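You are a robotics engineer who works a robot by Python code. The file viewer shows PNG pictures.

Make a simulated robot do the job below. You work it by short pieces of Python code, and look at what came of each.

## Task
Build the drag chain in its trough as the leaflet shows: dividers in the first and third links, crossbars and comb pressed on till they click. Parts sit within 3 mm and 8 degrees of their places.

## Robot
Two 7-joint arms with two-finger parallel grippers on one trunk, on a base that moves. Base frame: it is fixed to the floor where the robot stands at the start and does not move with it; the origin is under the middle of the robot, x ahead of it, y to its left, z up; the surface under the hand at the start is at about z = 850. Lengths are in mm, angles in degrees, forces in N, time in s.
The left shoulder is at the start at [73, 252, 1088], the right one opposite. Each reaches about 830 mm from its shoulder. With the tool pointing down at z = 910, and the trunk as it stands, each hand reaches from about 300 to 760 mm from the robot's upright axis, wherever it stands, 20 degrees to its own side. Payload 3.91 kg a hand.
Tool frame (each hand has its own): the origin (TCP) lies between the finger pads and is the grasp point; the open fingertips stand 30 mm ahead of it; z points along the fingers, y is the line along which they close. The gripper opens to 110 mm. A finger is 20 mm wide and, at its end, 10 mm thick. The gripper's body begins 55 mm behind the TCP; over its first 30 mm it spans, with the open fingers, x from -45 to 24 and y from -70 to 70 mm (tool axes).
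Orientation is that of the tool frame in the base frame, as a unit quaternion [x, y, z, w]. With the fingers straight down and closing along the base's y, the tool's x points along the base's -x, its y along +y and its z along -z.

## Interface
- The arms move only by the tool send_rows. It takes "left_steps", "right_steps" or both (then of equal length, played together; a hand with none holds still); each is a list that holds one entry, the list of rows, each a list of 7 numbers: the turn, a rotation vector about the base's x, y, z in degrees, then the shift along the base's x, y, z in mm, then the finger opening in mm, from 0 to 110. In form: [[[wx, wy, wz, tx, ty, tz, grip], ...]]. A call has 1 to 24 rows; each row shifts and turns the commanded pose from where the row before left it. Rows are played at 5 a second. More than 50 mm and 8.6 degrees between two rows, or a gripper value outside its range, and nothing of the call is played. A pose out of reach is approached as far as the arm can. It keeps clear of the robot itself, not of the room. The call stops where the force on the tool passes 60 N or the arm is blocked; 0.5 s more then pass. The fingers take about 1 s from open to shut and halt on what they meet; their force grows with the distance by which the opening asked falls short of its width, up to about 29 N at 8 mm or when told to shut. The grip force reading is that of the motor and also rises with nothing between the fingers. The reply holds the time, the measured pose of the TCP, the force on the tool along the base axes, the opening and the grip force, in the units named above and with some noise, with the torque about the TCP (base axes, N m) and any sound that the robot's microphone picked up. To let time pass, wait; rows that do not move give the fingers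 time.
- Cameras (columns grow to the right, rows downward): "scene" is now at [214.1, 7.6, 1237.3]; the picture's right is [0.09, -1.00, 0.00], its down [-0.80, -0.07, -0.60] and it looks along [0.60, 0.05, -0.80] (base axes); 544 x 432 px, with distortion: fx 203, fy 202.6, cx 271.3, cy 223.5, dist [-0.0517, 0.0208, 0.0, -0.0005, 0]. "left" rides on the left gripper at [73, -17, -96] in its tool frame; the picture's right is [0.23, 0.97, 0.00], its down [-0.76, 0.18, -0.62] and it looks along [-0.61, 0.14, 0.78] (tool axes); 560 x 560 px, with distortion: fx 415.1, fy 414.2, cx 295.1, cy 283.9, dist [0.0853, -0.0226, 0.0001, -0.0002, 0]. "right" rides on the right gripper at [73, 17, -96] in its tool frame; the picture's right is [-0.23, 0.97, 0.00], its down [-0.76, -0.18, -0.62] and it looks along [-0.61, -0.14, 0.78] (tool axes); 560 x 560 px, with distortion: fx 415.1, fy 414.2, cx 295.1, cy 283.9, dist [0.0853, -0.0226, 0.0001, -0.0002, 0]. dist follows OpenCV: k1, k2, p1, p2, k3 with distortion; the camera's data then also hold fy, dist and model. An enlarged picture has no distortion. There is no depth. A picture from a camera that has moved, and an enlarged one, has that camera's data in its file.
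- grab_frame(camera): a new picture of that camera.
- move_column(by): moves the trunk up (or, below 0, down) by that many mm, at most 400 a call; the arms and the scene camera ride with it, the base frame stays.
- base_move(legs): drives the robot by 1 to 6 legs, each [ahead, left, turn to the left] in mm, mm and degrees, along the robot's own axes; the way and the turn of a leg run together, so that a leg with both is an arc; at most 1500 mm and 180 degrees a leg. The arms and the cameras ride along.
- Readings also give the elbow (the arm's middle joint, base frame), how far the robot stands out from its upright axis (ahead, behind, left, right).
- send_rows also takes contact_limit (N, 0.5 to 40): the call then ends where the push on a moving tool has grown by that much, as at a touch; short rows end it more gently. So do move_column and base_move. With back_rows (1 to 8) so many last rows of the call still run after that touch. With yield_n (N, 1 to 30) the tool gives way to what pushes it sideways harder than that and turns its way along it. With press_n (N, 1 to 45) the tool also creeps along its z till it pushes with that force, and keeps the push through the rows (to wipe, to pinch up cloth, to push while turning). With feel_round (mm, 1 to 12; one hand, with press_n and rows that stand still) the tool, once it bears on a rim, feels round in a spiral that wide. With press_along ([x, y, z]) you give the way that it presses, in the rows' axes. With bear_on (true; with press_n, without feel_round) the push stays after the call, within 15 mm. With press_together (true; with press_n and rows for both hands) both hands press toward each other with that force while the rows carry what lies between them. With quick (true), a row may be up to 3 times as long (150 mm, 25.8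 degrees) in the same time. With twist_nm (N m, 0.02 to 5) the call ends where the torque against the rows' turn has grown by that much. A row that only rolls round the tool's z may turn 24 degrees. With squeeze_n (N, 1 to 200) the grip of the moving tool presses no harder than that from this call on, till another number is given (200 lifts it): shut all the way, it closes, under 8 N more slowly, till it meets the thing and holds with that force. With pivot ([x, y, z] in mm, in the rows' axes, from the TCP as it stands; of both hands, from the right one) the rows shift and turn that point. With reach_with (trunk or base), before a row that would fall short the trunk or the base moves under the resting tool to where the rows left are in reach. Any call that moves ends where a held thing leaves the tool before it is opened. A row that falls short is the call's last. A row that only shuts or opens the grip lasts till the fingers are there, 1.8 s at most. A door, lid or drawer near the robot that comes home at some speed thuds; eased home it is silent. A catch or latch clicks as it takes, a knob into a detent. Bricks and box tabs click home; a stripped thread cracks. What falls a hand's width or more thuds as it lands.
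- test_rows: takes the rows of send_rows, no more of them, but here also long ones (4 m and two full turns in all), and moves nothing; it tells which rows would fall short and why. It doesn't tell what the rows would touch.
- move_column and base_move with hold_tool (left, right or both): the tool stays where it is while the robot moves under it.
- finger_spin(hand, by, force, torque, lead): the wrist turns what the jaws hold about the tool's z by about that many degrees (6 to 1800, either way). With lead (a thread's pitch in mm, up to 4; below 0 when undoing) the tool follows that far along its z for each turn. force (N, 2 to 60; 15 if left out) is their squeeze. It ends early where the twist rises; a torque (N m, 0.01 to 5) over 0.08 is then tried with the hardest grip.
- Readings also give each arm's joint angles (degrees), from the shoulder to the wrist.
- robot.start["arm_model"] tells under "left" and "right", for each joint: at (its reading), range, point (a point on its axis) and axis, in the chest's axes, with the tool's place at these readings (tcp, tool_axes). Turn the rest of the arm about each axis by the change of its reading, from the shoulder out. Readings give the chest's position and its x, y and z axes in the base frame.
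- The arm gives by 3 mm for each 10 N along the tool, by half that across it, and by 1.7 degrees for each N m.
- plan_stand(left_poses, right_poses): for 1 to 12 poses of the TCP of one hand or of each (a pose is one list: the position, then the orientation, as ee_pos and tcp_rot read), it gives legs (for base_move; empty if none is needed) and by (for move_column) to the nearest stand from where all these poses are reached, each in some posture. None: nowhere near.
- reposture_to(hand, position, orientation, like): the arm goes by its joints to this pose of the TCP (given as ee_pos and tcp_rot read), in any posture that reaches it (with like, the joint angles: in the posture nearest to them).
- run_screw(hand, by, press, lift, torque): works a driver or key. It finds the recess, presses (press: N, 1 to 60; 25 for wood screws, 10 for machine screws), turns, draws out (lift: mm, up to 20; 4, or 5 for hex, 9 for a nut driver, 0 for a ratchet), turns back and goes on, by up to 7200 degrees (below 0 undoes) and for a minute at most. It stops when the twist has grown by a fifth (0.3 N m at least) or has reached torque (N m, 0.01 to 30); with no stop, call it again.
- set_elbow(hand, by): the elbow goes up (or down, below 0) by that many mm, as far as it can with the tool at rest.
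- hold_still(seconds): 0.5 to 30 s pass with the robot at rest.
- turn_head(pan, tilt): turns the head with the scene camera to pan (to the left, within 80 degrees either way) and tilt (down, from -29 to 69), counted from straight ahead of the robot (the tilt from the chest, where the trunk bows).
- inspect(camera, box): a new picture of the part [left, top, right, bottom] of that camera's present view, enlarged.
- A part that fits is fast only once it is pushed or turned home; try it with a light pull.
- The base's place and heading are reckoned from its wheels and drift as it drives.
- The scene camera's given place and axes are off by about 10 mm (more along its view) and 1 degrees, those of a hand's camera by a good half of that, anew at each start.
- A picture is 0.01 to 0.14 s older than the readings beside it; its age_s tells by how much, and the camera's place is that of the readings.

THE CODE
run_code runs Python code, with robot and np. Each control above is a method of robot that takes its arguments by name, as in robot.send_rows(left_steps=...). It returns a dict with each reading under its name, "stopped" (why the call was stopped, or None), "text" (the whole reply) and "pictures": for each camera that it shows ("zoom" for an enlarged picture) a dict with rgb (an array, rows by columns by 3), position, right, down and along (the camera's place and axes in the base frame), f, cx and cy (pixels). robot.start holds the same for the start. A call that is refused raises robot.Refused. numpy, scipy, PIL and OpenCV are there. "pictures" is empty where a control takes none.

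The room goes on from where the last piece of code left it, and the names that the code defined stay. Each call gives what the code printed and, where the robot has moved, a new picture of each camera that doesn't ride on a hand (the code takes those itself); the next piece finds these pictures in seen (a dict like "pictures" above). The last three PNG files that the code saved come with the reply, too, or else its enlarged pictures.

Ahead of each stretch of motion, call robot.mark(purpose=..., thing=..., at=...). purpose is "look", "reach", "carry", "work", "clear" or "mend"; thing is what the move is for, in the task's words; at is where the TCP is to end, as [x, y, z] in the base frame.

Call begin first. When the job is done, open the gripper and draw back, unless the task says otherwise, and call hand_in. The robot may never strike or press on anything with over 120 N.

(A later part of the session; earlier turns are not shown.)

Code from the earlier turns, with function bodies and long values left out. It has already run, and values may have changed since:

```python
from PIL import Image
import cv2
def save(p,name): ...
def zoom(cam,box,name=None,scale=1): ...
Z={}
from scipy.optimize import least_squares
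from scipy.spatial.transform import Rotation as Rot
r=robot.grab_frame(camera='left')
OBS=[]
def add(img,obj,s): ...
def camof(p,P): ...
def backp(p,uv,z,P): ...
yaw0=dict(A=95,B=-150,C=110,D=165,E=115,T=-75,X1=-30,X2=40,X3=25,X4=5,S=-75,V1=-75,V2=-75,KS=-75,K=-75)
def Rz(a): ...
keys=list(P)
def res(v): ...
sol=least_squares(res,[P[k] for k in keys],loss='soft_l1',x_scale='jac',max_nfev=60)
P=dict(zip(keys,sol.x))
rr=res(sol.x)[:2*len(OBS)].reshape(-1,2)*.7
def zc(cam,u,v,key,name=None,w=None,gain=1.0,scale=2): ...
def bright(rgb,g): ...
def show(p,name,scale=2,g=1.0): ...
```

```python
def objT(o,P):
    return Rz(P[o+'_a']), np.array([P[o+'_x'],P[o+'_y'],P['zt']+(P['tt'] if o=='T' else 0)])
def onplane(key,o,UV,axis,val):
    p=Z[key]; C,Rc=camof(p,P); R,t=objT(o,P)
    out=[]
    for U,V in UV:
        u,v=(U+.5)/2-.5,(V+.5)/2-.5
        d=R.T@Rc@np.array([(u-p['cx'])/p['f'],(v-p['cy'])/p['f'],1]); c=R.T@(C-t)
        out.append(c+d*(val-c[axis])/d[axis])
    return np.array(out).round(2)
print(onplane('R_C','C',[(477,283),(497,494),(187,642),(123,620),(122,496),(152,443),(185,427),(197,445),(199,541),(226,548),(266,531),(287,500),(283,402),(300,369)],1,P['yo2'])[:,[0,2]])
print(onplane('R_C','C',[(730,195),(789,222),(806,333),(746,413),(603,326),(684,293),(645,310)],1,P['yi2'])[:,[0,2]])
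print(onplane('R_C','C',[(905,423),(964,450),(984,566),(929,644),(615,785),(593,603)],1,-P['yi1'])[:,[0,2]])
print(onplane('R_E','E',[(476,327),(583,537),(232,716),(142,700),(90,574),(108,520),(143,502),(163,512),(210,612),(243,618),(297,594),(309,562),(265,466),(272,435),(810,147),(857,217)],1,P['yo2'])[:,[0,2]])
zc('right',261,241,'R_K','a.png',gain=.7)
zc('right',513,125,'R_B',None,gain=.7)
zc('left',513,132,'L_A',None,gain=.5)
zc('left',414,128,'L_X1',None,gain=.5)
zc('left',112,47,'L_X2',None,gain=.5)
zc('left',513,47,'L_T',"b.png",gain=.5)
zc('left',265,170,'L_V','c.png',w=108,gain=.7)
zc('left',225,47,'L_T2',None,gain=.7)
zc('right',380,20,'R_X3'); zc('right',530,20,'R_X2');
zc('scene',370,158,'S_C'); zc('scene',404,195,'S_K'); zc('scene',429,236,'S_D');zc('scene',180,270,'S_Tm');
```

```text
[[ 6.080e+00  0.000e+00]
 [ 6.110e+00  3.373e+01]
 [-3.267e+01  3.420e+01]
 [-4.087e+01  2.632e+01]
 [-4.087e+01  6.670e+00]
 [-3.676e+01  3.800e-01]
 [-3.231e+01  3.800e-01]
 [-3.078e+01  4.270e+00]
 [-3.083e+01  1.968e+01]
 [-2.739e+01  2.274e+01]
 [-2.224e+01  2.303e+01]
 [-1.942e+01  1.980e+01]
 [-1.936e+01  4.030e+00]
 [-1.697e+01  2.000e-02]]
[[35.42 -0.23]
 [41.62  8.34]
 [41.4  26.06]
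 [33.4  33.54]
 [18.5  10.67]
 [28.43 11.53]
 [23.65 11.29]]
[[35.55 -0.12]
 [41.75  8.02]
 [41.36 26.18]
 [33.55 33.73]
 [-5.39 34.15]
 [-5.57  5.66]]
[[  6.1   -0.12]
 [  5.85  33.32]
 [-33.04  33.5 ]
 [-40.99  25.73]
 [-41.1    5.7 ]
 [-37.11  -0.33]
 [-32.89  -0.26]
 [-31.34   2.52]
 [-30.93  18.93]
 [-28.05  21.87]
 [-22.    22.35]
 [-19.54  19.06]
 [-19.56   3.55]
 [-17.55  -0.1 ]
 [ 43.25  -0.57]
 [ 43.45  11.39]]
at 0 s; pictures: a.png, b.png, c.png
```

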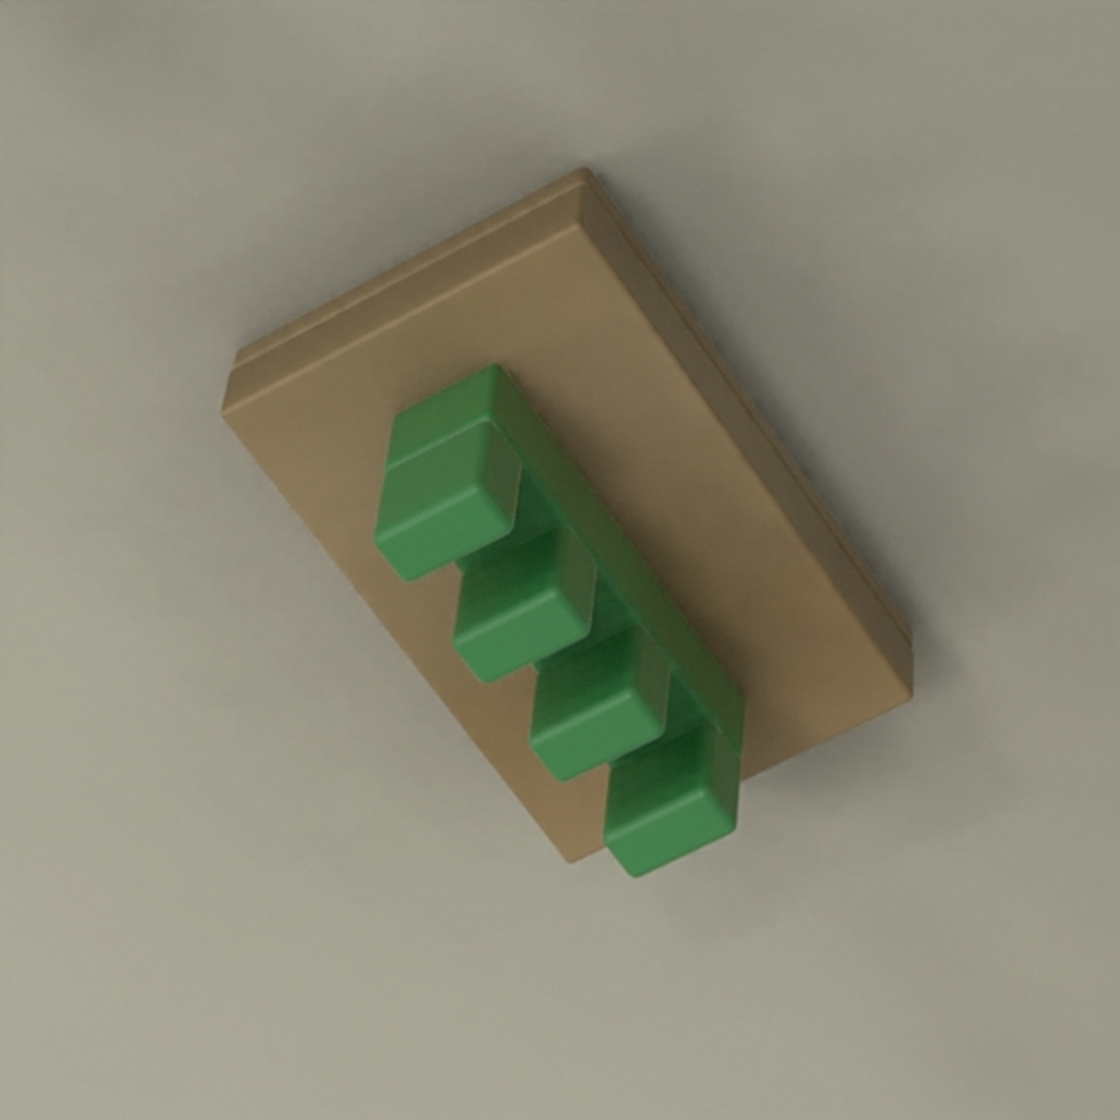

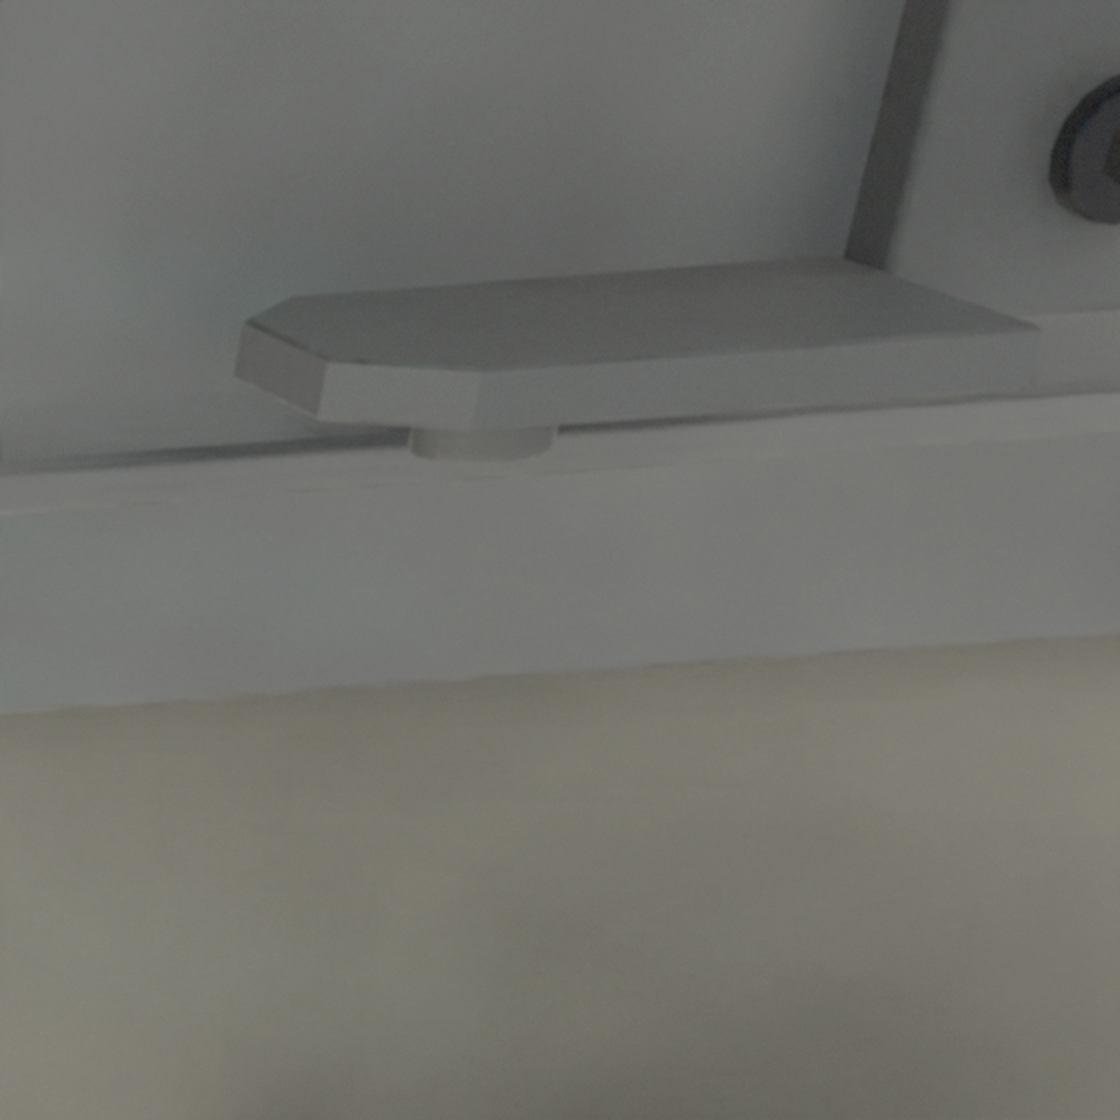

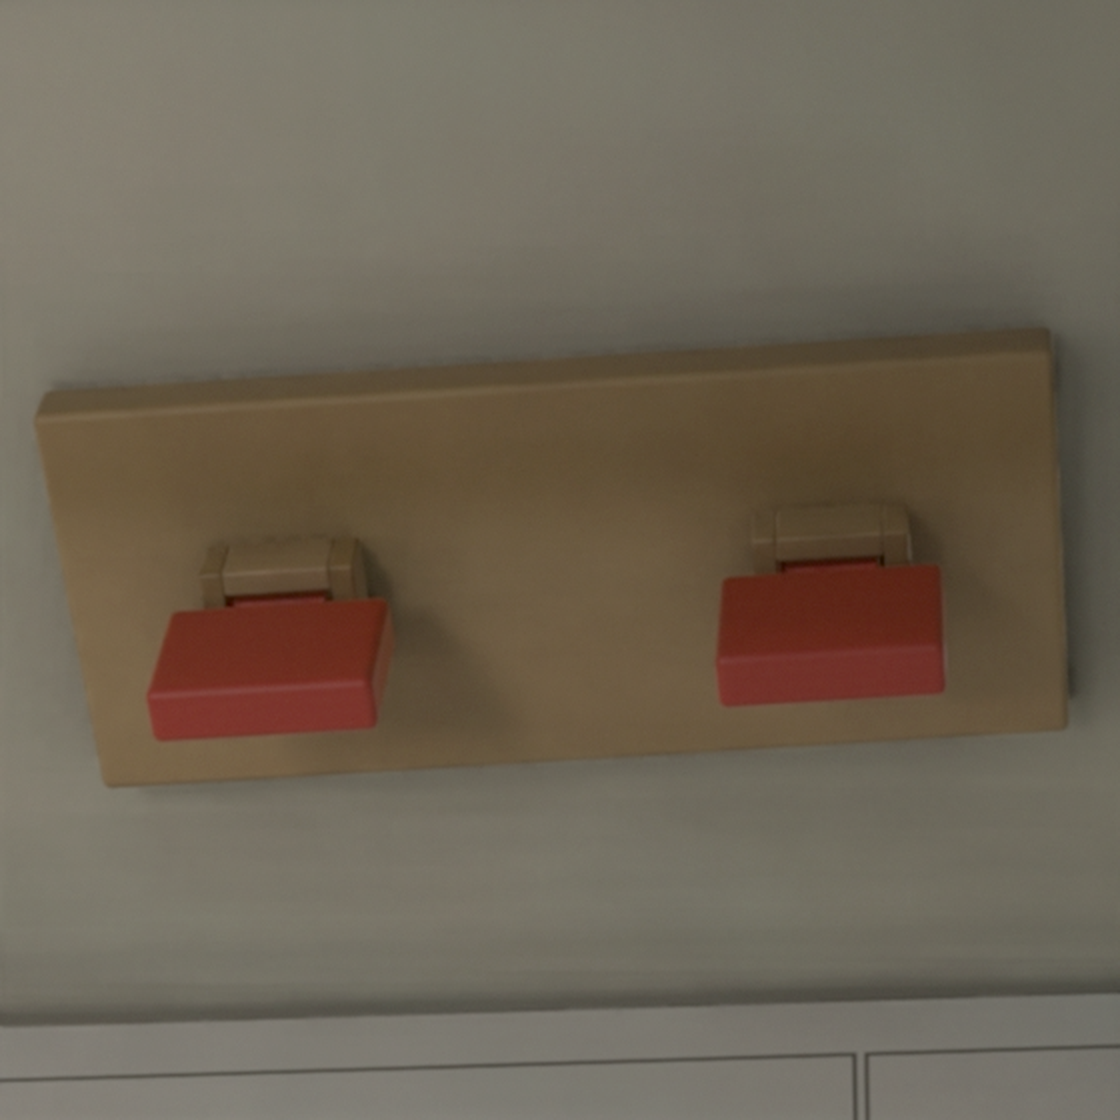

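```python
from scipy import ndimage as ndi
import time, pickle
def box(x0,x1,y0,y1,z0,z1): return ([(x0,z0),(x1,z0),(x1,z1),(x0,z1)],y0,y1,'b')
def hookpoly(Q,xe):
    h=-Q['xs']; s=Q['slot']; H=Q['H']; zp=Q['zp']
    return [(xe,0),(xe,H),(-Q['xt'],H),(-Q['xh'],H-Q['c']),(-Q['xh'],Q['hc']),(-Q['xh']+Q['hcx'],0),(h-s-2,0),(h-s,3.8),(h-s,zp+.414*s),(h-.414*s,zp+s),(h+.414*s,zp+s),(h+s,zp+.414*s),(h+s,3.8),(h+s+2,0)]
def innerpoly(Q,x0,dx=0):
    H=Q['H']; return [(x0,0),(Q['xqb']+dx,0),(Q['xp']+dx,Q['cb']),(Q['xp']+dx,H-Q['c']),(Q['xq']+dx,H),(x0,H)]
def circ(x,z,r,n=20): return [(x+r*np.cos(a),z+r*np.sin(a)) for a in np.arange(n)*2*np.pi/n]
def kind(o):
    o=o.split('@')[0]
    return 'link' if o in 'ABCD' else 'X' if o[0]=='X' else 'V' if o[0]=='V' else o
def prisms(o,Q):
    k=kind(o); L=[]
    def sym(poly,a,b,f='b'): L.append((poly,a,b,f)); L.append((poly,-b,-a,f))
    if k=='link':
        sym(hookpoly(Q,Q['xo']),Q['yo1'],Q['yo2']); sym(innerpoly(Q,-Q['xi']),Q['yi1'],Q['yi2']); sym(circ(Q['xpin'],Q['zp'],Q['rp']),Q['yi2'],Q['ypin'],'c')
        L.append(box(-Q['wx'],Q['wx'],-Q['yi1'],Q['yi1'],0,Q['wz']))
        sx,sy,sh,ix,iy=Q['sx'],Q['sy'],Q['sh'],Q['six'],Q['siy']
        L.append(box(-sx,-ix,-sy,sy,Q['wz'],sh)); L.append(box(ix,sx,-sy,sy,Q['wz'],sh)); sym(box(-ix,ix,0,0,Q['wz'],sh)[0],iy,sy)
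    elif k=='E':
        sym(hookpoly(Q,Q['xe']),Q['yo1'],Q['yo2']); L.append(box(Q['xe'],Q['xb'],-Q['yo2'],Q['yo2'],0,Q['hb'])); L.append(box(-Q['ew'],Q['xe'],-Q['yo1'],Q['yo1'],0,Q['wz']))
        for s in (1,-1): L.append((circ(Q['xhole'],s*Q['yh'],Q['rh']),Q['hb'],Q['hb']+.01,'h'))
    elif k=='T':
        L.append(box(-Q['t0'],Q['t1'],-Q['tw'],Q['tw'],-Q['tt'],0))
        sym(innerpoly(Q,-Q['fb'],-Q['xpin']),Q['yi1'],Q['yi2']); sym(circ(0,Q['zp'],Q['rp']),Q['yi2'],Q['ypin'],'c')
        sym(box(-Q['r0'],Q['r1'],0,0,0,Q['rz'])[0],Q['ry1'],Q['ry2'])
        L.append(box(-Q['fb2'],-Q['fb'],-Q['yi2'],Q['yi2'],0,Q['fbz']))
    elif k=='X':
        L.append(box(-Q['bw'],Q['bw'],-Q['bl'],Q['bl'],Q['bz'],Q['bh'])); sym(box(-Q['lw'],Q['lw'],0,0,0,Q['bz'])[0],Q['ly1'],Q['ly2'])
    elif k=='V':
        L.append(box(-Q['dl'],Q['dl'],-Q['dw'],Q['dw'],Q['db'],Q['dh']))
    elif k=='S': L.append(box(-Q['sl'],Q['sl'],-Q['sw'],Q['sw'],0,Q['sz']))
    elif k=='KS': L.append(box(-Q['kw'],Q['kw'],-Q['kl'],Q['kl'],0,Q['kz']))
    elif k=='K':
        cl,cw,tw=Q['cl'],Q['cw'],Q['ctw']; L.append(box(-cw,cw,-cl,cl,Q['kz'],Q['cz']))
        for i in range(4):
            y=-cl+i*(2*cl-tw)/3; L.append(box(-cw,cw,y,y+tw,Q['cz'],Q['ch']))
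    return L
def verts(L):
    V=[]
    for poly,a,b,f in L:
        p=np.array(poly); n=len(p)
        for y in (a,b):
            V.append(np.c_[p[:,0],p[:,1],np.full(n,y)] if f=='h' else np.c_[p[:,0],np.full(n,y),p[:,1]])
    return np.vstack(V)
def edges(L,c):
    E=[];o=0
    for poly,a,b,f in L:
        n=len(poly); p=np.array(poly)
        for i in range(n):
            j=(i+1)%n
            if f!='h': E.append((o+i,o+j))
            E.append((o+n+i,o+n+j))
            if f=='b': E.append((o+i,o+n+i))
            elif f=='c':
                cr=lambda u,v:u[0]*v[1]-u[1]*v[0]
                if cr(p[j]-p[i],c[[0,2]]-p[i])*cr(p[i]-p[i-1],c[[0,2]]-p[i])<0: E.append((o+i,o+n+i))
        o+=2*n
    return np.array(E)
def inpoly(p,q):
    a=p[None];b=np.roll(p,-1,0)[None];q=q[:,None]
    with np.errstate(all='ignore'):
        m=((a[...,1]>q[...,1])!=(b[...,1]>q[...,1]))&(q[...,0]<(b[...,0]-a[...,0])*(q[...,1]-a[...,1])/(b[...,1]-a[...,1])+a[...,0])
    return m.sum(1)%2==1
def occluded(L,X,c,eps=.25):
    D=c-X; D/=np.linalg.norm(D,axis=1)[:,None]; occ=np.zeros(len(X),bool)
    for poly,a,b,f in L:
        if f=='h': continue
        p=np.array(poly,float)
        with np.errstate(all='ignore'):
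            for y in (a,b):
                t=(y-X[:,1])/D[:,1]; q=X+t[:,None]*D; occ|=(t>eps)&inpoly(p,q[:,[0,2]])
            e=np.roll(p,-1,0)-p; w=p[None]-X[:,None][...,[0,2]]; d=D[:,None][...,[0,2]]
            den=d[...,0]*e[None,:,1]-d[...,1]*e[None,:,0]
            t=(w[...,0]*e[None,:,1]-w[...,1]*e[None,:,0])/den; s=(w[...,0]*d[...,1]-w[...,1]*d[...,0])/den
            y=X[:,1:2]+t*D[:,1:2]; occ|=((t>eps)&(s>=0)&(s<=1)&(y>=a)&(y<=b)).any(1)
    return occ
def objT(o,Q):
    R=Rz(Q[o+'_a'])
    if o+'_z' in Q:
        return R@Rot.from_rotvec(np.radians([Q[o+'_rx'],Q[o+'_ry'],0])).as_matrix(), np.array([Q[o+'_x'],Q[o+'_y'],Q[o+'_z']])
    return R, np.array([Q[o+'_x'],Q[o+'_y'],Q['zt']+(Q['tt'] if (o=='T' or '@T' in o) else 0)])
def camof(p,Q):
    if 'Rc' not in p:
        u,s,vt=np.linalg.svd(np.stack([p['right'],p['down'],p['along']],1)); p['Rc']=u@vt
    Rc=p['Rc']; n=p['cam']; d=np.array([Q[n+'_t%d'%i] for i in range(3)]); w=np.array([Q[n+'_r%d'%i] for i in range(3)])
    v=p.get('view')
    if v and v+'_t0' in Q:
        d=d+[Q[v+'_t%d'%i] for i in range(3)]; w=w+[Q[v+'_r%d'%i] for i in range(3)]
    C,R=np.array(p['position'])+Rc@d, Rc@Rot.from_rotvec(np.radians(w)).as_matrix()
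    b=p.get('base')
    if b and b+'_a' in Q:
        B=Rz(Q[b+'_a']); C=B@C+[Q[b+'_x'],Q[b+'_y'],0]; R=B@R
    return C,R
def proj(p,X,cam):
    x=(X-cam[0])@cam[1]; return np.c_[x[:,0]/x[:,2]*p['f']+p['cx'],x[:,1]/x[:,2]*p['f']+p['cy']],x[:,2]
def samples(key,o,Q,others=(),step=6):
    p=Z[key]; cam=camof(p,Q); R,t=objT(o,Q); L=prisms(o,Q); V=verts(L); c=R.T@(cam[0]-t); E=edges(L,c)
    uv,dep=proj(p,V@R.T+t,cam); h,w=p['rgb'].shape[:2]
    I=[];T=[]
    for i,j in E:
        if max(dep[i],dep[j])<30: continue
        ln=np.linalg.norm(uv[i]-uv[j]) if min(dep[i],dep[j])>30 else 1500
        if ln<3: continue
        n=int(min(max(1,ln//step),400)); I+=[(i,j)]*n; T+=list((np.arange(n)+.5)/n)
    if not I: return None
    I=np.array(I);T=np.array(T); X=V[I[:,0]]*(1-T[:,None])+V[I[:,1]]*T[:,None]
    u,d=proj(p,X@R.T+t,cam); m=(d>30)&(u[:,0]>8)&(u[:,0]<w-9)&(u[:,1]>8)&(u[:,1]<h-9)
    if m.sum()<3: return None
    I,T,X,u=I[m],T[m],X[m],u[m]
    m=~occluded(L,X,c)
    for o2 in others:
        if o2==o: continue
        R2,t2=objT(o2,Q)
        if np.linalg.norm(t2-t)<200 or 'T' in (o,o2): m&=~occluded(prisms(o2,Q),(X@R.T+t-t2)@R2,R2.T@(cam[0]-t2))
    I,T,X,u=I[m],T[m],X[m],u[m]
    if len(T)<3: return None
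    dX=V[I[:,1]]-V[I[:,0]]; dX/=np.linalg.norm(dX,axis=1)[:,None]
    u2,_=proj(p,(X+.1*dX)@R.T+t,cam); tg=u2-u; tg/=np.linalg.norm(tg,axis=1)[:,None]
    return dict(key=key,o=o,I=I,T=T,u=u,tg=tg,n=np.c_[-tg[:,1],tg[:,0]],X=X)
def prep(p):
    if 'g' not in p:
        a=np.asarray(p['rgb']).astype(float); p['g']=ndi.gaussian_filter(a,(.8,.8,0))
        s=ndi.gaussian_filter(a,(2,2,0)); fm=(s[...,1]>s[...,0]*1.25+2)&(s[...,2]>s[...,0]*1.0)&(s[...,2]>.62*s[...,1])
        p['fm']=ndi.binary_dilation(ndi.binary_opening(fm,iterations=2),iterations=6)
    return p['g'],p['fm']
def match(S,rad,thr=1.2):
    p=Z[S['key']]; g,fm=prep(p); s=np.arange(-rad-1,rad+1.01,.5)
    prof=0
    for k in (-2,-1,0,1,2):
        pts=S['u'][:,None]+S['n'][:,None]*s[None,:,None]+k*S['tg'][:,None]
        prof=prof+np.stack([ndi.map_coordinates(g[...,c],[pts[...,1],pts[...,0]],order=1,mode='nearest') for c in range(3)],-1)/5
    gr=np.linalg.norm(prof[:,2:]-prof[:,:-2],axis=-1)/np.sqrt(3); ss=s[1:-1]
    k=np.argmax(gr*np.exp(-.5*(ss/(rad*.9))**2),1); ar=np.arange(len(k))
    for _ in range(3):
        k=np.clip(k,1,len(ss)-2); k=k+(gr[ar,k+1]>gr[ar,k])-(gr[ar,k-1]>gr[ar,k])*(gr[ar,k+1]<=gr[ar,k])
    ok=(k>0)&(k<len(ss)-1); k=np.clip(k,1,len(ss)-2)
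    a,b,c=gr[ar,k-1],gr[ar,k],gr[ar,k+1]; ok&=(b>=a)&(b>=c)&(b>thr)
    off=ss[k]+.5*np.clip(.5*(a-c)/np.minimum(a-2*b+c,-1e-6),-1,1)
    ui=S['u'].round().astype(int); ok&=~fm[ui[:,1],ui[:,0]]
    if 'mask' in p: ok&=~p['mask'][ui[:,1],ui[:,0]]
    # drop samples with a parallel model edge close by
    d=S['u'][None]-S['u'][:,None]; dn=np.abs((d*S['n'][:,None]).sum(-1)); dt=np.abs((d*S['tg'][:,None]).sum(-1)); par=np.abs(S['tg']@S['tg'].T)>.9
    ok&=~((dn>.7)&(dn<max(3,rad*.8))&(dt<3.5)&par).any(1)
    M={k2:(v[ok] if isinstance(v,np.ndarray) else v) for k2,v in S.items()}
    M['m']=(S['u']+S['n']*off[:,None])[ok]; M['w']=np.clip(b[ok]/4,.3,1); M['tot']=len(ok)
    return M
def eres(Ms,Q):
    cams={};W={};out=[];VV={}
    for M in Ms:
        k,o=M['key'],M['o']
        if k not in cams: cams[k]=camof(Z[k],Q)
        if o not in W:
            kk=kind(o)
            if kk not in VV: VV[kk]=verts(prisms(o,Q))
            R,t=objT(o,Q); W[o]=VV[kk]@R.T+t
        V=W[o]; X=V[M['I'][:,0]]*(1-M['T'][:,None])+V[M['I'][:,1]]*M['T'][:,None]
        u,_=proj(Z[k],X,cams[k]); out.append(((u-M['m'])*M['n']).sum(1)*M['w'])
    return out
def fit(pairs,free,Q,prior={},rads=(6,3,2),extra=None,sig=1.0,verbose=True,step=6):
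    Q=dict(Q)
    for rad in rads:
        Ms=[]
        for k,objs in pairs.items():
            for o in objs:
                S=samples(k,o,Q,objs,step)
                if S is None: continue
                M=match(S,rad)
                if len(M['T'])>3: Ms.append(M)
        def f(Q):
            e=np.concatenate(eres(Ms,Q)); pr=[(Q[k]-m)/s for k,(m,s) in prior.items() if k in free]
            if extra: pr+=list(extra(Q))
            return e,np.array(pr)
        for it in range(2):
            e0,p0=f(Q); J=[];Jp=[]
            for k in free:
                Q2=dict(Q); Q2[k]+=1e-3; e,p_=f(Q2); J.append((e-e0)/1e-3); Jp.append((p_-p0)/1e-3)
            J=np.array(J).T;Jp=np.array(Jp).T.reshape(len(p0),len(free)); dx=np.zeros(len(free)); cs=max(.5,rad/4)
            for _ in range(8):
                w=1/(1+((e0+J@dx)/cs)**2)/sig**2
                Hh=J.T@(J*w[:,None])+Jp.T@Jp+1e-2*np.eye(len(free)); dx=-np.linalg.solve(Hh,J.T@(w*e0)+Jp.T@p0)
            for k,d in zip(free,dx): Q[k]+=d
    e,_=f(Q); sd=dict(zip(free,np.sqrt(np.diag(np.linalg.inv(Hh)))))
    if verbose: print('n',len(e),'of',sum(M['tot'] for M in Ms),'med|e|',np.median(np.abs(e)).round(2),'rms',e.std().round(2))
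    return Q,sd,Ms
def overlay(key,objs,Q,name,g=.6,scale=2):
    p=Z[key]; im=cv2.resize(bright(p['rgb'],g),None,fx=scale,fy=scale,interpolation=cv2.INTER_CUBIC)
    for n,o in enumerate(objs):
        S=samples(key,o,Q,objs,4)
        if S is None: continue
        for u in S['u']: cv2.circle(im,tuple(np.round(((u+.5)*scale-.5)*16).astype(int)),14,[(255,0,0),(0,255,255),(255,0,255),(0,255,0)][n%4],-1,cv2.LINE_AA,4)
    if name: Image.fromarray(im).save(name)
    return im
P.update(xs=25.1,slot=5.7,hc=6.2,hcx=4,xqb=35.5,cb=8.2,xq=33.5,xp=41.5,rp=5,wx=7.5,wz=3,six=5.2,siy=3.2,sx=7.7,ew=7.5,rh=3.8,r0=62,r1=283,rz=4,ry1=28,ry2=31,fb2=60,fbz=6,bz=7,lw=5,ly1=14.5,ly2=17.5,ctw=6,cz=20,bw=7,bl=26.4,dw=3,dl=12,cw=6,cl=22,xpin=25.2,tt=3)
ALL=['A','B','C','D','E','T','X1','X2','X3','X4','S','V1','V2','KS','K']
pairs0={'tl':['T'],'tr':['T'],'S_Tm':['T'],'l1':['A','X1','T'],'l2':['B','X2','T'],'S_C':['C'],'S_D':['D'],'S_K':['K','KS'],'dv':['S','V1','V2'],'cb3':['X2','X3'],'cb4':['X4','T'],'end':['E'],
 'R_C':['C'],'R_E':['E'],'R_D':['D'],'R_K':['K','KS'],'R_B':['B'],'R_X3':['X3'],'R_X2':['X2'],'L_A':['A'],'L_X1':['X1'],'L_X2':['X2'],'L_T':['T'],'L_T2':['T'],'L_V':['S','V1','V2'],'L_a':['B']}
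for k in Z: Z[k]['base']='b0'
prior={'zt':(850,5)}
for n,s,a in [('scene',10,.8),('left',6,.5),('right',6,.5)]:
    for i in range(3): prior[n+'_t%d'%i]=(0,s); prior[n+'_r%d'%i]=(0,a)
CAMP=[k for k in prior if k!='zt']
SHAPE=[k for k in P if '_' not in k and k not in('zt','ts','tsh')]
for k in SHAPE: prior[k]=(P[k],2)
t=time.time()
P1,sd,Ms=fit(pairs0,SHAPE+CAMP+['zt']+[o+s for o in ALL for s in('_x','_y','_a')],P,prior,rads=(7,5,3,2),step=8)
print(time.time()-t); print({k:round(float(v),2) for k,v in P1.items()})
overlay('tl',['T'],P1,'a.png'); overlay('l2',['B','X2','T'],P1,'b.png'); overlay('R_D',['D'],P1,'c.png')
```

```text
n 7963 of 9558 med|e| 0.28 rms 0.73
8.784961700439453
{'xo': 6.03, 'xi': 5.92, 'yo1': 22.7, 'yo2': 26.72, 'yi1': 18.17, 'yi2': 22.18, 'H': 33.9, 'c': 7.91, 'xt': 33.34, 'xh': 41.22, 'xq': 33.05, 'xp': 41.21, 'xpin': 25.19, 'ypin': 26.71, 'zp': 17.2, 'sx': 8.0, 'sy': 5.97, 'sh': 11.93, 't0': 75.46, 't1': 292.09, 'tw': 46.21, 'ts': 7.67, 'tsh': 0.03, 'fb': 31.89, 'tt': 3.41, 'xe': 6.09, 'xb': 43.4, 'hb': 11.87, 'xhole': 29.24, 'yh': 12.09, 'bw': 7.02, 'bl': 26.22, 'bh': 12.95, 'sl': 55.4, 'sw': 22.08, 'sz': 7.15, 'dl': 11.9, 'dw': 2.8, 'dh': 37.26, 'db': 16.89, 'kw': 20.01, 'kl': 30.2, 'kz': 11.42, 'cw': 5.69, 'cl': 22.02, 'ch': 33.16, 'zt': 850.9, 'scene_t0': -3.42, 'scene_r0': -0.18, 'scene_t1': 2.04, 'scene_r1': 0.01, 'scene_t2': -2.27, 'scene_r2': 0.58, 'left_t0': -0.09, 'left_r0': -0.21, 'left_t1': 7.04, 'left_r1': -0.07, 'left_t2': -6.02, 'left_r2': -0.21, 'right_t0': -1.42, 'right_r0': 0.29, 'right_t1': -6.24, 'right_r1': -0.08, 'right_t2': 8.57, 'right_r2': -0.2, 'A_x': 442.17, 'A_y': 373.45, 'A_a': 94.9, 'B_x': 552.07, 'B_y': -40.15, 'B_a': -142.84, 'C_x': 757.36, 'C_y': -244.15, 'C_a': 110.86, 'D_x': 479.56, 'D_y': -317.38, 'D_a': 164.66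, 'E_x': 777.25, 'E_y': -58.26, 'E_a': 117.04, 'T_x': 339.38, 'T_y': 306.66, 'T_a': -72.98, 'X1_x': 458.0, 'X1_y': 270.91, 'X1_a': -23.63, 'X2_x': 452.87, 'X2_y': -34.62, 'X2_a': 40.26, 'X3_x': 421.31, 'X3_y': -152.64, 'X3_a': 25.54, 'X4_x': 242.86, 'X4_y': 297.67, 'X4_a': 2.89, 'S_x': 542.3, 'S_y': 126.29, 'S_a': -72.99, 'V1_x': 533.15, 'V1_y': 155.01, 'V1_a': -72.93, 'V2_x': 550.79, 'V2_y': 97.44, 'V2_a': -72.86, 'KS_x': 611.53, 'KS_y': -306.18, 'KS_a': -72.99, 'K_x': 611.71, 'K_y': -306.16, 'K_a': -72.9, 'xs': 25.28, 'slot': 5.66, 'hc': 5.83, 'hcx': 4.23, 'xqb': 35.01, 'cb': 7.89, 'rp': 4.97, 'wx': 8.04, 'wz': 4.18, 'six': 5.44, 'siy': 3.49, 'ew': 7.52, 'rh': 3.4, 'r0': 61.76, 'r1': 281.77, 'rz': 1.34, 'ry1': 29.04, 'ry2': 30.55, 'fb2': 58.56, 'fbz': 7.63, 'bz': 7.51, 'lw': 5.62, 'ly1': 13.42, 'ly2': 17.35, 'ctw': 5.75, 'cz': 21.96}
at 0 s; pictures: a.png, b.png, c.png
```

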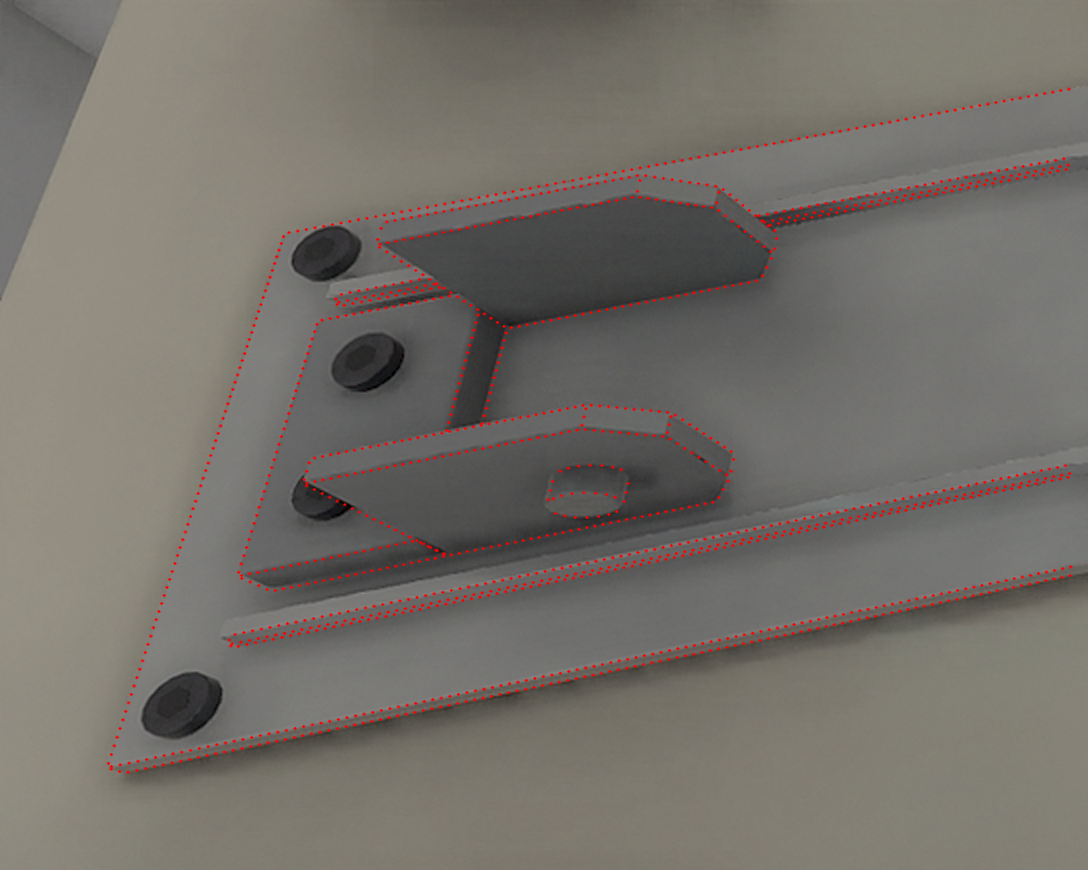

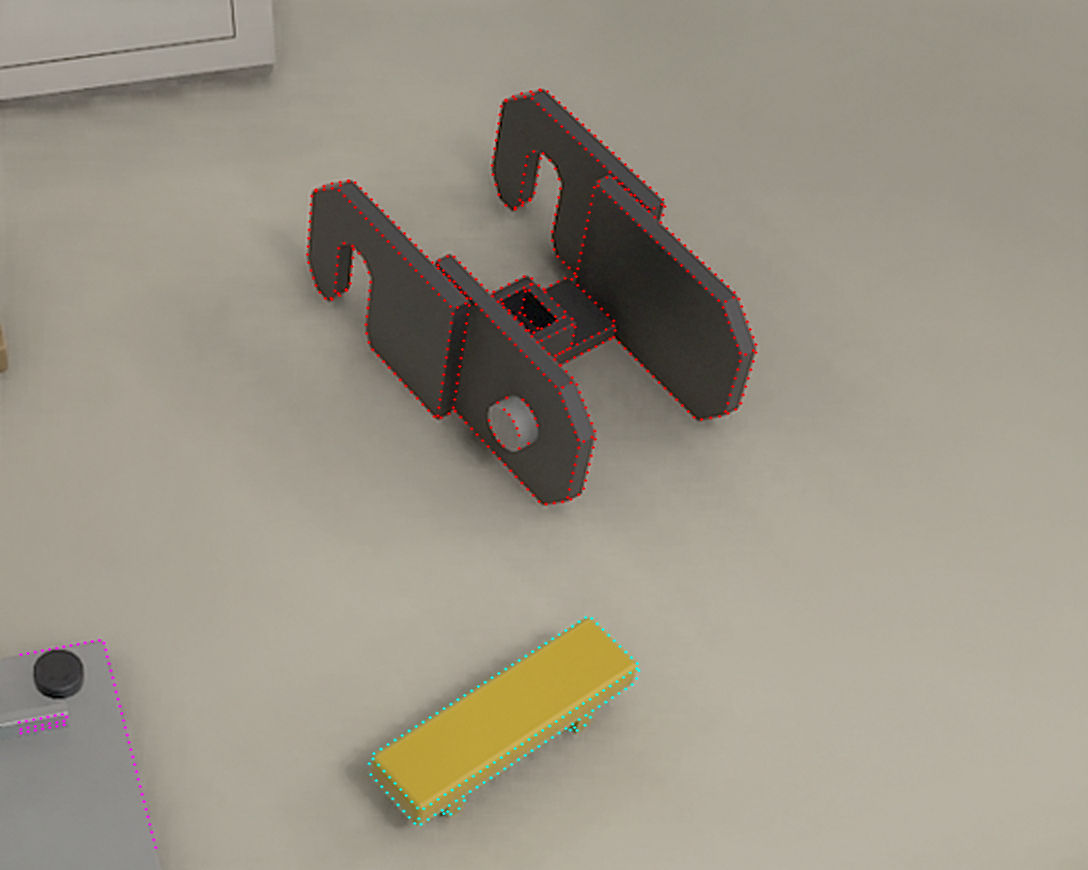

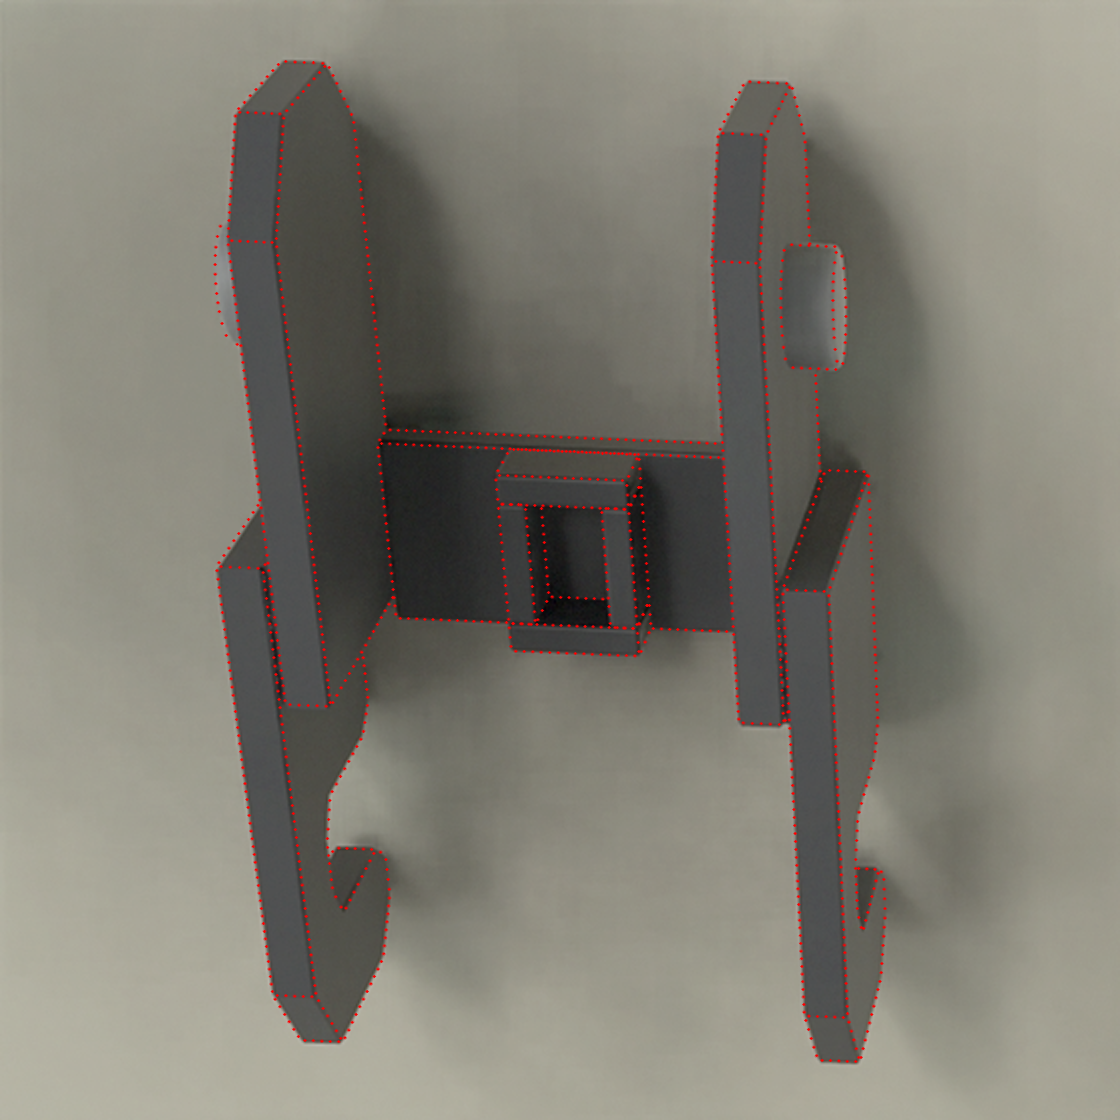

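```python
P=dict(P1); P.update(rz=5,ry1=28.5,ry2=31.5,r0=61,r1=281)
for k in ['rz','ry1','ry2']: prior[k]=(P[k],1)
P,sd,Ms=fit(pairs0,SHAPE+CAMP+['zt']+[o+s for o in ALL for s in('_x','_y','_a')],P,prior,rads=(4,3,2),step=8)
print({k:round(float(P[k]),2) for k in ['rz','ry1','ry2','r0','r1','tt','zt','tw','T_x','T_y','T_a']})
S0=robot.grab_frame(camera='scene')['pictures']['scene']; S0['cam']='scene'
def undist(p,uv):
    K=np.array([[p['f'],0,p['cx']],[0,p.get('fy',p['f']),p['cy']],[0,0,1]])
    n=cv2.undistortPoints(np.array(uv,float).reshape(-1,1,2),K,np.array(p.get('dist',np.zeros(5)),float)).reshape(-1,2)
    return n*p['f']+[p['cx'],p['cy']]
for uv in [(130,363),(522,268),(376,126),(40,358),(112,182),(120,207),(283,185),(281,137)]:
    print(uv,backp(S0,undist(S0,[uv])[0],P['zt'],P).round())
def tri(obs):
    A=np.zeros((3,3));b=np.zeros(3)
    for k,U in obs:
        p=Z[k];C,Rc=camof(p,P); u=(np.array(U)+.5)/2-.5; d=Rc@np.array([(u[0]-p['cx'])/p['f'],(u[1]-p['cy'])/p['f'],1]); d/=np.linalg.norm(d); M=np.eye(3)-np.outer(d,d);A+=M;b+=M@C
    return np.linalg.solve(A,b)
RT,tT=objT('T',P)
for ob in [[('dv',(1059,184)),('L_a',(398,925))],[('dv',(966,59)),('L_a',(457,1017))],[('dv',(376,134)),('L_a',(925,1004))],[('end',(111,565)),('L_a',(447,1114))]]:
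    X=tri(ob); print(X.round(1),(RT.T@(X-tT)).round(1))
def quat(psi): return (Rot.from_euler('z',psi,degrees=True)*Rot.from_quat([0,1,0,0])).as_quat()
def pose(x,y,z,psi): return [float(x),float(y),float(z)]+[float(v) for v in quat(psi)]
def slot(k): return (tT+RT@[25.1+50.2*k,0,0])
Lp=[pose(442,373,895,275),pose(*slot(0)[:2],898,107),pose(243,298,888,183),pose(458,271,888,156)]
Rp=[pose(552,-40,895,-143),pose(*slot(1)[:2],898,-73),pose(480,-317,895,-195),pose(757,-244,895,-249),pose(777,-58,895,-243),pose(*slot(4)[:2],898,-73)]
print(robot.plan_stand(left_poses=Lp,right_poses=Rp))
print(robot.plan_stand(left_poses=Lp[:2],right_poses=Rp))
print(robot.plan_stand(left_poses=Lp,right_poses=Rp[:3]))
print(robot.plan_stand(right_poses=Rp[3:4]))
print(robot.plan_stand(right_poses=Rp[4:5]))
print(robot.test_rows(right_steps=[[[0,0,-249,313,-17,-285,80]]]))
print(robot.test_rows(right_steps=[[[0,0,-243,333,170,-285,80]]]))
```

```text
n 8486 of 9531 med|e| 0.26 rms 0.54
{'rz': 4.94, 'ry1': 28.15, 'ry2': 30.87, 'r0': 60.54, 'r1': 282.11, 'tt': 3.68, 'zt': 850.65, 'tw': 46.25, 'T_x': 339.29, 'T_y': 306.92, 'T_a': -72.98}
(130, 363) [201. 240. 851.]
(522, 268) [ 424. -494.  851.]
(376, 126) [ 996. -325.  851.]
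(40, 358) [197. 389. 851.]
(112, 182) [614. 513. 851.]
(120, 207) [522. 436. 851.]
(283, 185) [635.  15. 851.]
(281, 137) [884.  34. 851.]
[630.4  15.9 855.7] [363.5 193.2   1.4]
[639.4  38.5 882.8] [344.5 208.4  28.5]
[605.2 164.6 882.7] [213.9 212.6  28.4]
[653.4  42.4 908.7] [344.9 223.   54.3]
{'stopped': None, 'text': 'legs: [[75.0, 0.0, 0.0], [0.0, 0.0, 30.0]]\nby: 100.0', 'legs': [[75.0, 0.0, 0.0], [0.0, 0.0, 30.0]], 'by': 100.0, 'pictures': {}}
{'stopped': None, 'text': 'legs: [[75.0, 0.0, 0.0], [0.0, 0.0, 30.0]]\nby: -100.0', 'legs': [[75.0, 0.0, 0.0], [0.0, 0.0, 30.0]], 'by': -100.0, 'pictures': {}}
{'stopped': None, 'text': 'legs: [[0.0, 75.0, 0.0], [0.0, 0.0, 15.0]]\nby: 100.0', 'legs': [[0.0, 75.0, 0.0], [0.0, 0.0, 15.0]], 'by': 100.0, 'pictures': {}}
{'stopped': None, 'text': 'legs: [[150.0, 0.0, 0.0], [0.0, 0.0, 15.0]]\nby: 0.0', 'legs': [[150.0, 0.0, 0.0], [0.0, 0.0, 15.0]], 'by': 0.0, 'pictures': {}}
{'stopped': None, 'text': 'legs: [[150.0, 0.0, 0.0], [0.0, 0.0, 15.0]]\nby: 0.0', 'legs': [[150.0, 0.0, 0.0], [0.0, 0.0, 15.0]], 'by': 0.0, 'pictures': {}}
{'stopped': None, 'text': 'right hand would fall short: row 1 (row 1: the arm is stretched; short by 56.0 mm and 33.0 degrees; no clear posture reaches the last pose from here; it does with the base 100.0 mm ahead and 0.0 to the left; it does with the tool turned by [11.0, -28.0, 0.0] degrees about the base axes; with reach_with the robot looks for a place from which the rows are in reach)', 'right hand would fall short': 'row 1 (row 1: the arm is stretched; short by 56.0 mm and 33.0 degrees; no clear posture reaches the last pose from here; it does with the base 100.0 mm ahead and 0.0 to the left; it does with the tool turned by [11.0, -28.0, 0.0] degrees about the base axes; with reach_with the robot looks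 for a place from which the rows are in reach)', 'pictures': {}}
{'stopped': None, 'text': 'right hand would fall short: row 1 (row 1: the arm is stretched; short by 117.0 mm and 61.0 degrees; no clear posture reaches the last pose from here; it does with the base 200.0 mm ahead and 0.0 to the left; with reach_with the robot looks for a place from which the rows are in reach)', 'right hand would fall short': 'row 1 (row 1: the arm is stretched; short by 117.0 mm and 61.0 degrees; no clear posture reaches the last pose from here; it does with the base 200.0 mm ahead and 0.0 to the left; with reach_with the robot looks for a place from which the rows are in reach)', 'pictures': {}}
at 0 s; pictures: scene
```

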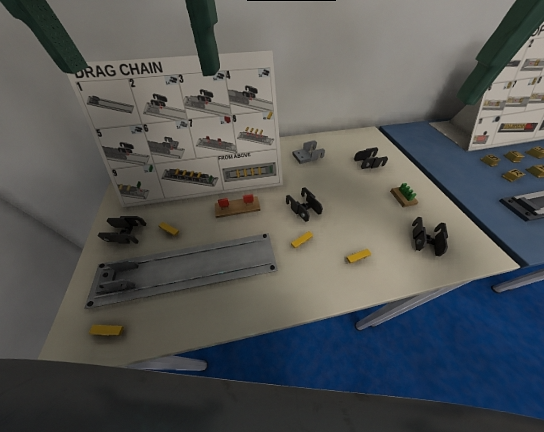

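```python
st=robot.start
def torobot(w,stand):
    x,y,th=stand; q=Rz(-th)@(np.array([w[0]-x,w[1]-y,w[2]])); return np.array([q[0],q[1],q[2],w[3]-th])
def testpath(hand,wps,stand,park=None):
    cur=np.r_[st[hand+'_ee_pos'],0]; rows=[]
    oh='left' if hand=='right' else 'right'
    for w in wps:
        q=torobot(w,stand); d=q-cur; rows.append([0,0,float(d[3]),float(d[0]),float(d[1]),float(d[2]),70]); cur=q
    d=np.array(park)-np.r_[st[oh+'_ee_pos'],0]
    orow=[[0,0,float(d[3]),float(d[0]),float(d[1]),float(d[2]),70]]+[[0,0,0,0,0,0,70]]*len(rows)
    rows=[[0,0,0,0,0,0,70]]+rows
    try: r=robot.test_rows(**{hand+'_steps':[rows],oh+'_steps':[orow]})
    except robot.Refused as e: return 'REF '+str(e)
    return r['text']
def xy(o): return P[o+'_x'],P[o+'_y']
def pp(o,psi,k,psi2,z0=895,z1=899,zh=965):
    s=slot(k); return [(*xy(o),zh,psi),(*xy(o),z0,psi),(*xy(o),zh,psi),(s[0],s[1],zh,psi2),(s[0],s[1],z1,psi2),(s[0],s[1],zh,psi2)]
import re
def short(t): return re.findall(r'(right hand|left hand|row \d+: [^;]*;[^;)]*)',t) or t[:100]
for stand in [(70,0,17),(60,0,23),(60,0,28)]:
    print(stand); t=time.time()
    pl=(330,420,1000,90); pr=(400,-330,1000,-90)
    print(' BD',short(testpath('right',pp('B',-143,1,-73)+pp('D',-195,2,-73),stand,pl)))
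    print(' C',short(testpath('right',[(*slot(2)[:2],965,-73)]+pp('C',-249,3,-73),stand,pl)))
    print(' E',short(testpath('right',[(*slot(3)[:2],965,-73)]+pp('E',-243,4,-73),stand,pl)))
    print(' X23',short(testpath('right',pp('X2',-140,2,-73,888,925)+pp('X3',-154,3,-73,888,925),stand,pl)))
    print(' A',short(testpath('left',pp('A',275,0,107),stand,pr)))
    print(' A2',short(testpath('left',pp('A',95,0,287),stand,pr)))
    print(' X14',short(testpath('left',pp('X1',156,0,107,888,925)+pp('X4',183,1,107,888,925),stand,pr)),time.time()-t)
```

```text
(70, 0, 17)
 BD ['right hand', 'row 8: joint 4 at its end (1 is at the shoulder); short by 207.0 mm and 45.0 degrees']
 C every row is in reach
 E every row is in reach
 X23 ['right hand', 'row 8: joint 4 at its end (1 is at the shoulder); short by 81.0 mm and 19.0 degrees']
 A every row is in reach
 A2 every row is in reach
 X14 ['left hand', 'row 8: joint 4 at its end (1 is at the shoulder); short by 70.0 mm and 50.0 degrees'] 5.832819223403931
(60, 0, 23)
 BD ['right hand', 'row 8: joint 4 at its end (1 is at the shoulder); short by 264.0 mm and 57.0 degrees']
 C every row is in reach
 E every row is in reach
 X23 ['right hand', 'row 8: joint 4 at its end (1 is at the shoulder); short by 119.0 mm and 28.0 degrees']
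 A every row is in reach
 A2 every row is in reach
 X14 ['left hand', 'row 8: joint 4 at its end (1 is at the shoulder); short by 32.0 mm and 22.0 degrees'] 5.005521535873413
(60, 0, 28)
 BD ['right hand', 'row 8: joint 4 at its end (1 is at the shoulder); short by 312.0 mm and 67.0 degrees']
 C every row is in reach
 E every row is in reach
 X23 ['right hand', 'row 8: joint 4 at its end (1 is at the shoulder); short by 156.0 mm and 36.0 degrees']
 A every row is in reach
 A2 every row is in reach
 X14 ['left hand', 'row 8: joint 4 at its end (1 is at the shoulder); short by 8.0 mm and 5.0 degrees'] 5.686038255691528
at 0 s; pictures: scene
```

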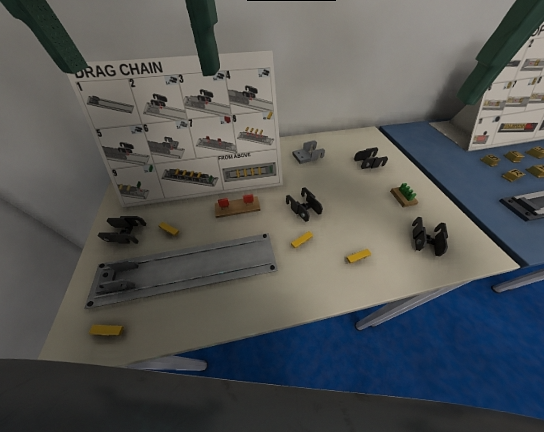

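```python
def pv(o,psi,k,psi2,via,z0=895,z1=899,zh=965,back=True):
    s=slot(k); v=[(via[0],via[1],zh,(psi+psi2)/2)] if via else []
    return [(s[0],s[1],zh,psi2)]+v+[(*xy(o),zh,psi),(*xy(o),z0,psi),(*xy(o),zh,psi)]+v+[(s[0],s[1],zh,psi2),(s[0],s[1],z1,psi2),(s[0],s[1],zh,psi2)]
for stand in [(25,-5,25),(35,0,22)]:
    print(stand); t=time.time()
    pl=(330,420,1000,90); pr=(400,-330,1000,-90)
    print(' B',short(testpath('right',pp('B',-143,1,-73),stand,pl)))
    print(' D',short(testpath('right',pv('D',-195,2,-73,(500,-60)),stand,pl)))
    print(' C',short(testpath('right',pv('C',-249,3,-73,None),stand,pl)))
    print(' E',short(testpath('right',pv('E',-243,4,-73,None),stand,pl)))
    print(' X2',short(testpath('right',pv('X2',-140,2,-73,None,888,925),stand,pl)))
    print(' X3',short(testpath('right',pv('X3',-154,3,-73,(450,-20),888,925),stand,pl)))
    print(' K17',short(testpath('right',pv('K',17,4.58,17,None,900,905),stand,pl)))
    print(' K-73',short(testpath('right',pv('K',-73,4.58,-73,None,900,905),stand,pl)))
    print(' K-163',short(testpath('right',pv('K',-163,4.58,-163,None,900,905),stand,pl)))
    print(' RV2',short(testpath('right',pv('V2',17,2,17,None,905,905),stand,pl)))
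    print(' A',short(testpath('left',pp('A',275,0,107),stand,pr)))
    print(' A2',short(testpath('left',pp('A',95,0,287),stand,pr)))
    print(' A3',short(testpath('left',pp('A',95,0,-73),stand,pr)))
    print(' V1',short(testpath('left',pv('V1',17,0,17,None,905,905)+pv('V2',17,2,17,None,905,905),stand,pr)))
    print(' V1b',short(testpath('left',pv('V1',107,0,107,None,905,905)+pv('V2',107,2,107,None,905,905),stand,pr)))
    print(' X14',short(testpath('left',pp('X1',156,0,107,888,925)+pp('X4',183,1,107,888,925),stand,pr)),time.time()-t)
```

```text
(25, -5, 25)
 B every row is in reach
 D every row is in reach
 C every row is in reach
 E every row is in reach
 X2 every row is in reach
 X3 ['right hand', 'row 4: joint 4 at its end (1 is at the shoulder); short by 37.0 mm and 11.0 degrees']
 K17 every row is in reach
 K-73 every row is in reach
 K-163 every row is in reach
 RV2 every row is in reach
 A every row is in reach
 A2 every row is in reach
 A3 ['left hand', 'row 5: joint 7 at its end (1 is at the shoulder); short by 18.0 mm and 23.0 degrees']
 V1 every row is in reach
 V1b ['left hand', "row 10: the arm would meet the robot's body; short by 8.0 mm and 0.0 degrees"]
 X14 every row is in reach 8.734859228134155
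(35, 0, 22)
 B every row is in reach
 D every row is in reach
 C every row is in reach
 E every row is in reach
 X2 every row is in reach
 X3 ['right hand', 'row 4: joint 4 at its end (1 is at the shoulder); short by 35.0 mm and 10.0 degrees']
 K17 every row is in reach
 K-73 every row is in reach
 K-163 every row is in reach
 RV2 every row is in reach
 A every row is in reach
 A2 every row is in reach
 A3 ['left hand', 'row 5: joint 6, 7 at its end (1 is at the shoulder); short by 13.0 mm and 17.0 degrees']
 V1 every row is in reach
 V1b every row is in reach
 X14 ['left hand', 'row 8: joint 4 at its end (1 is at the shoulder); short by 11.0 mm and 7.0 degrees'] 7.666914939880371
at 0 s; pictures: scene
```

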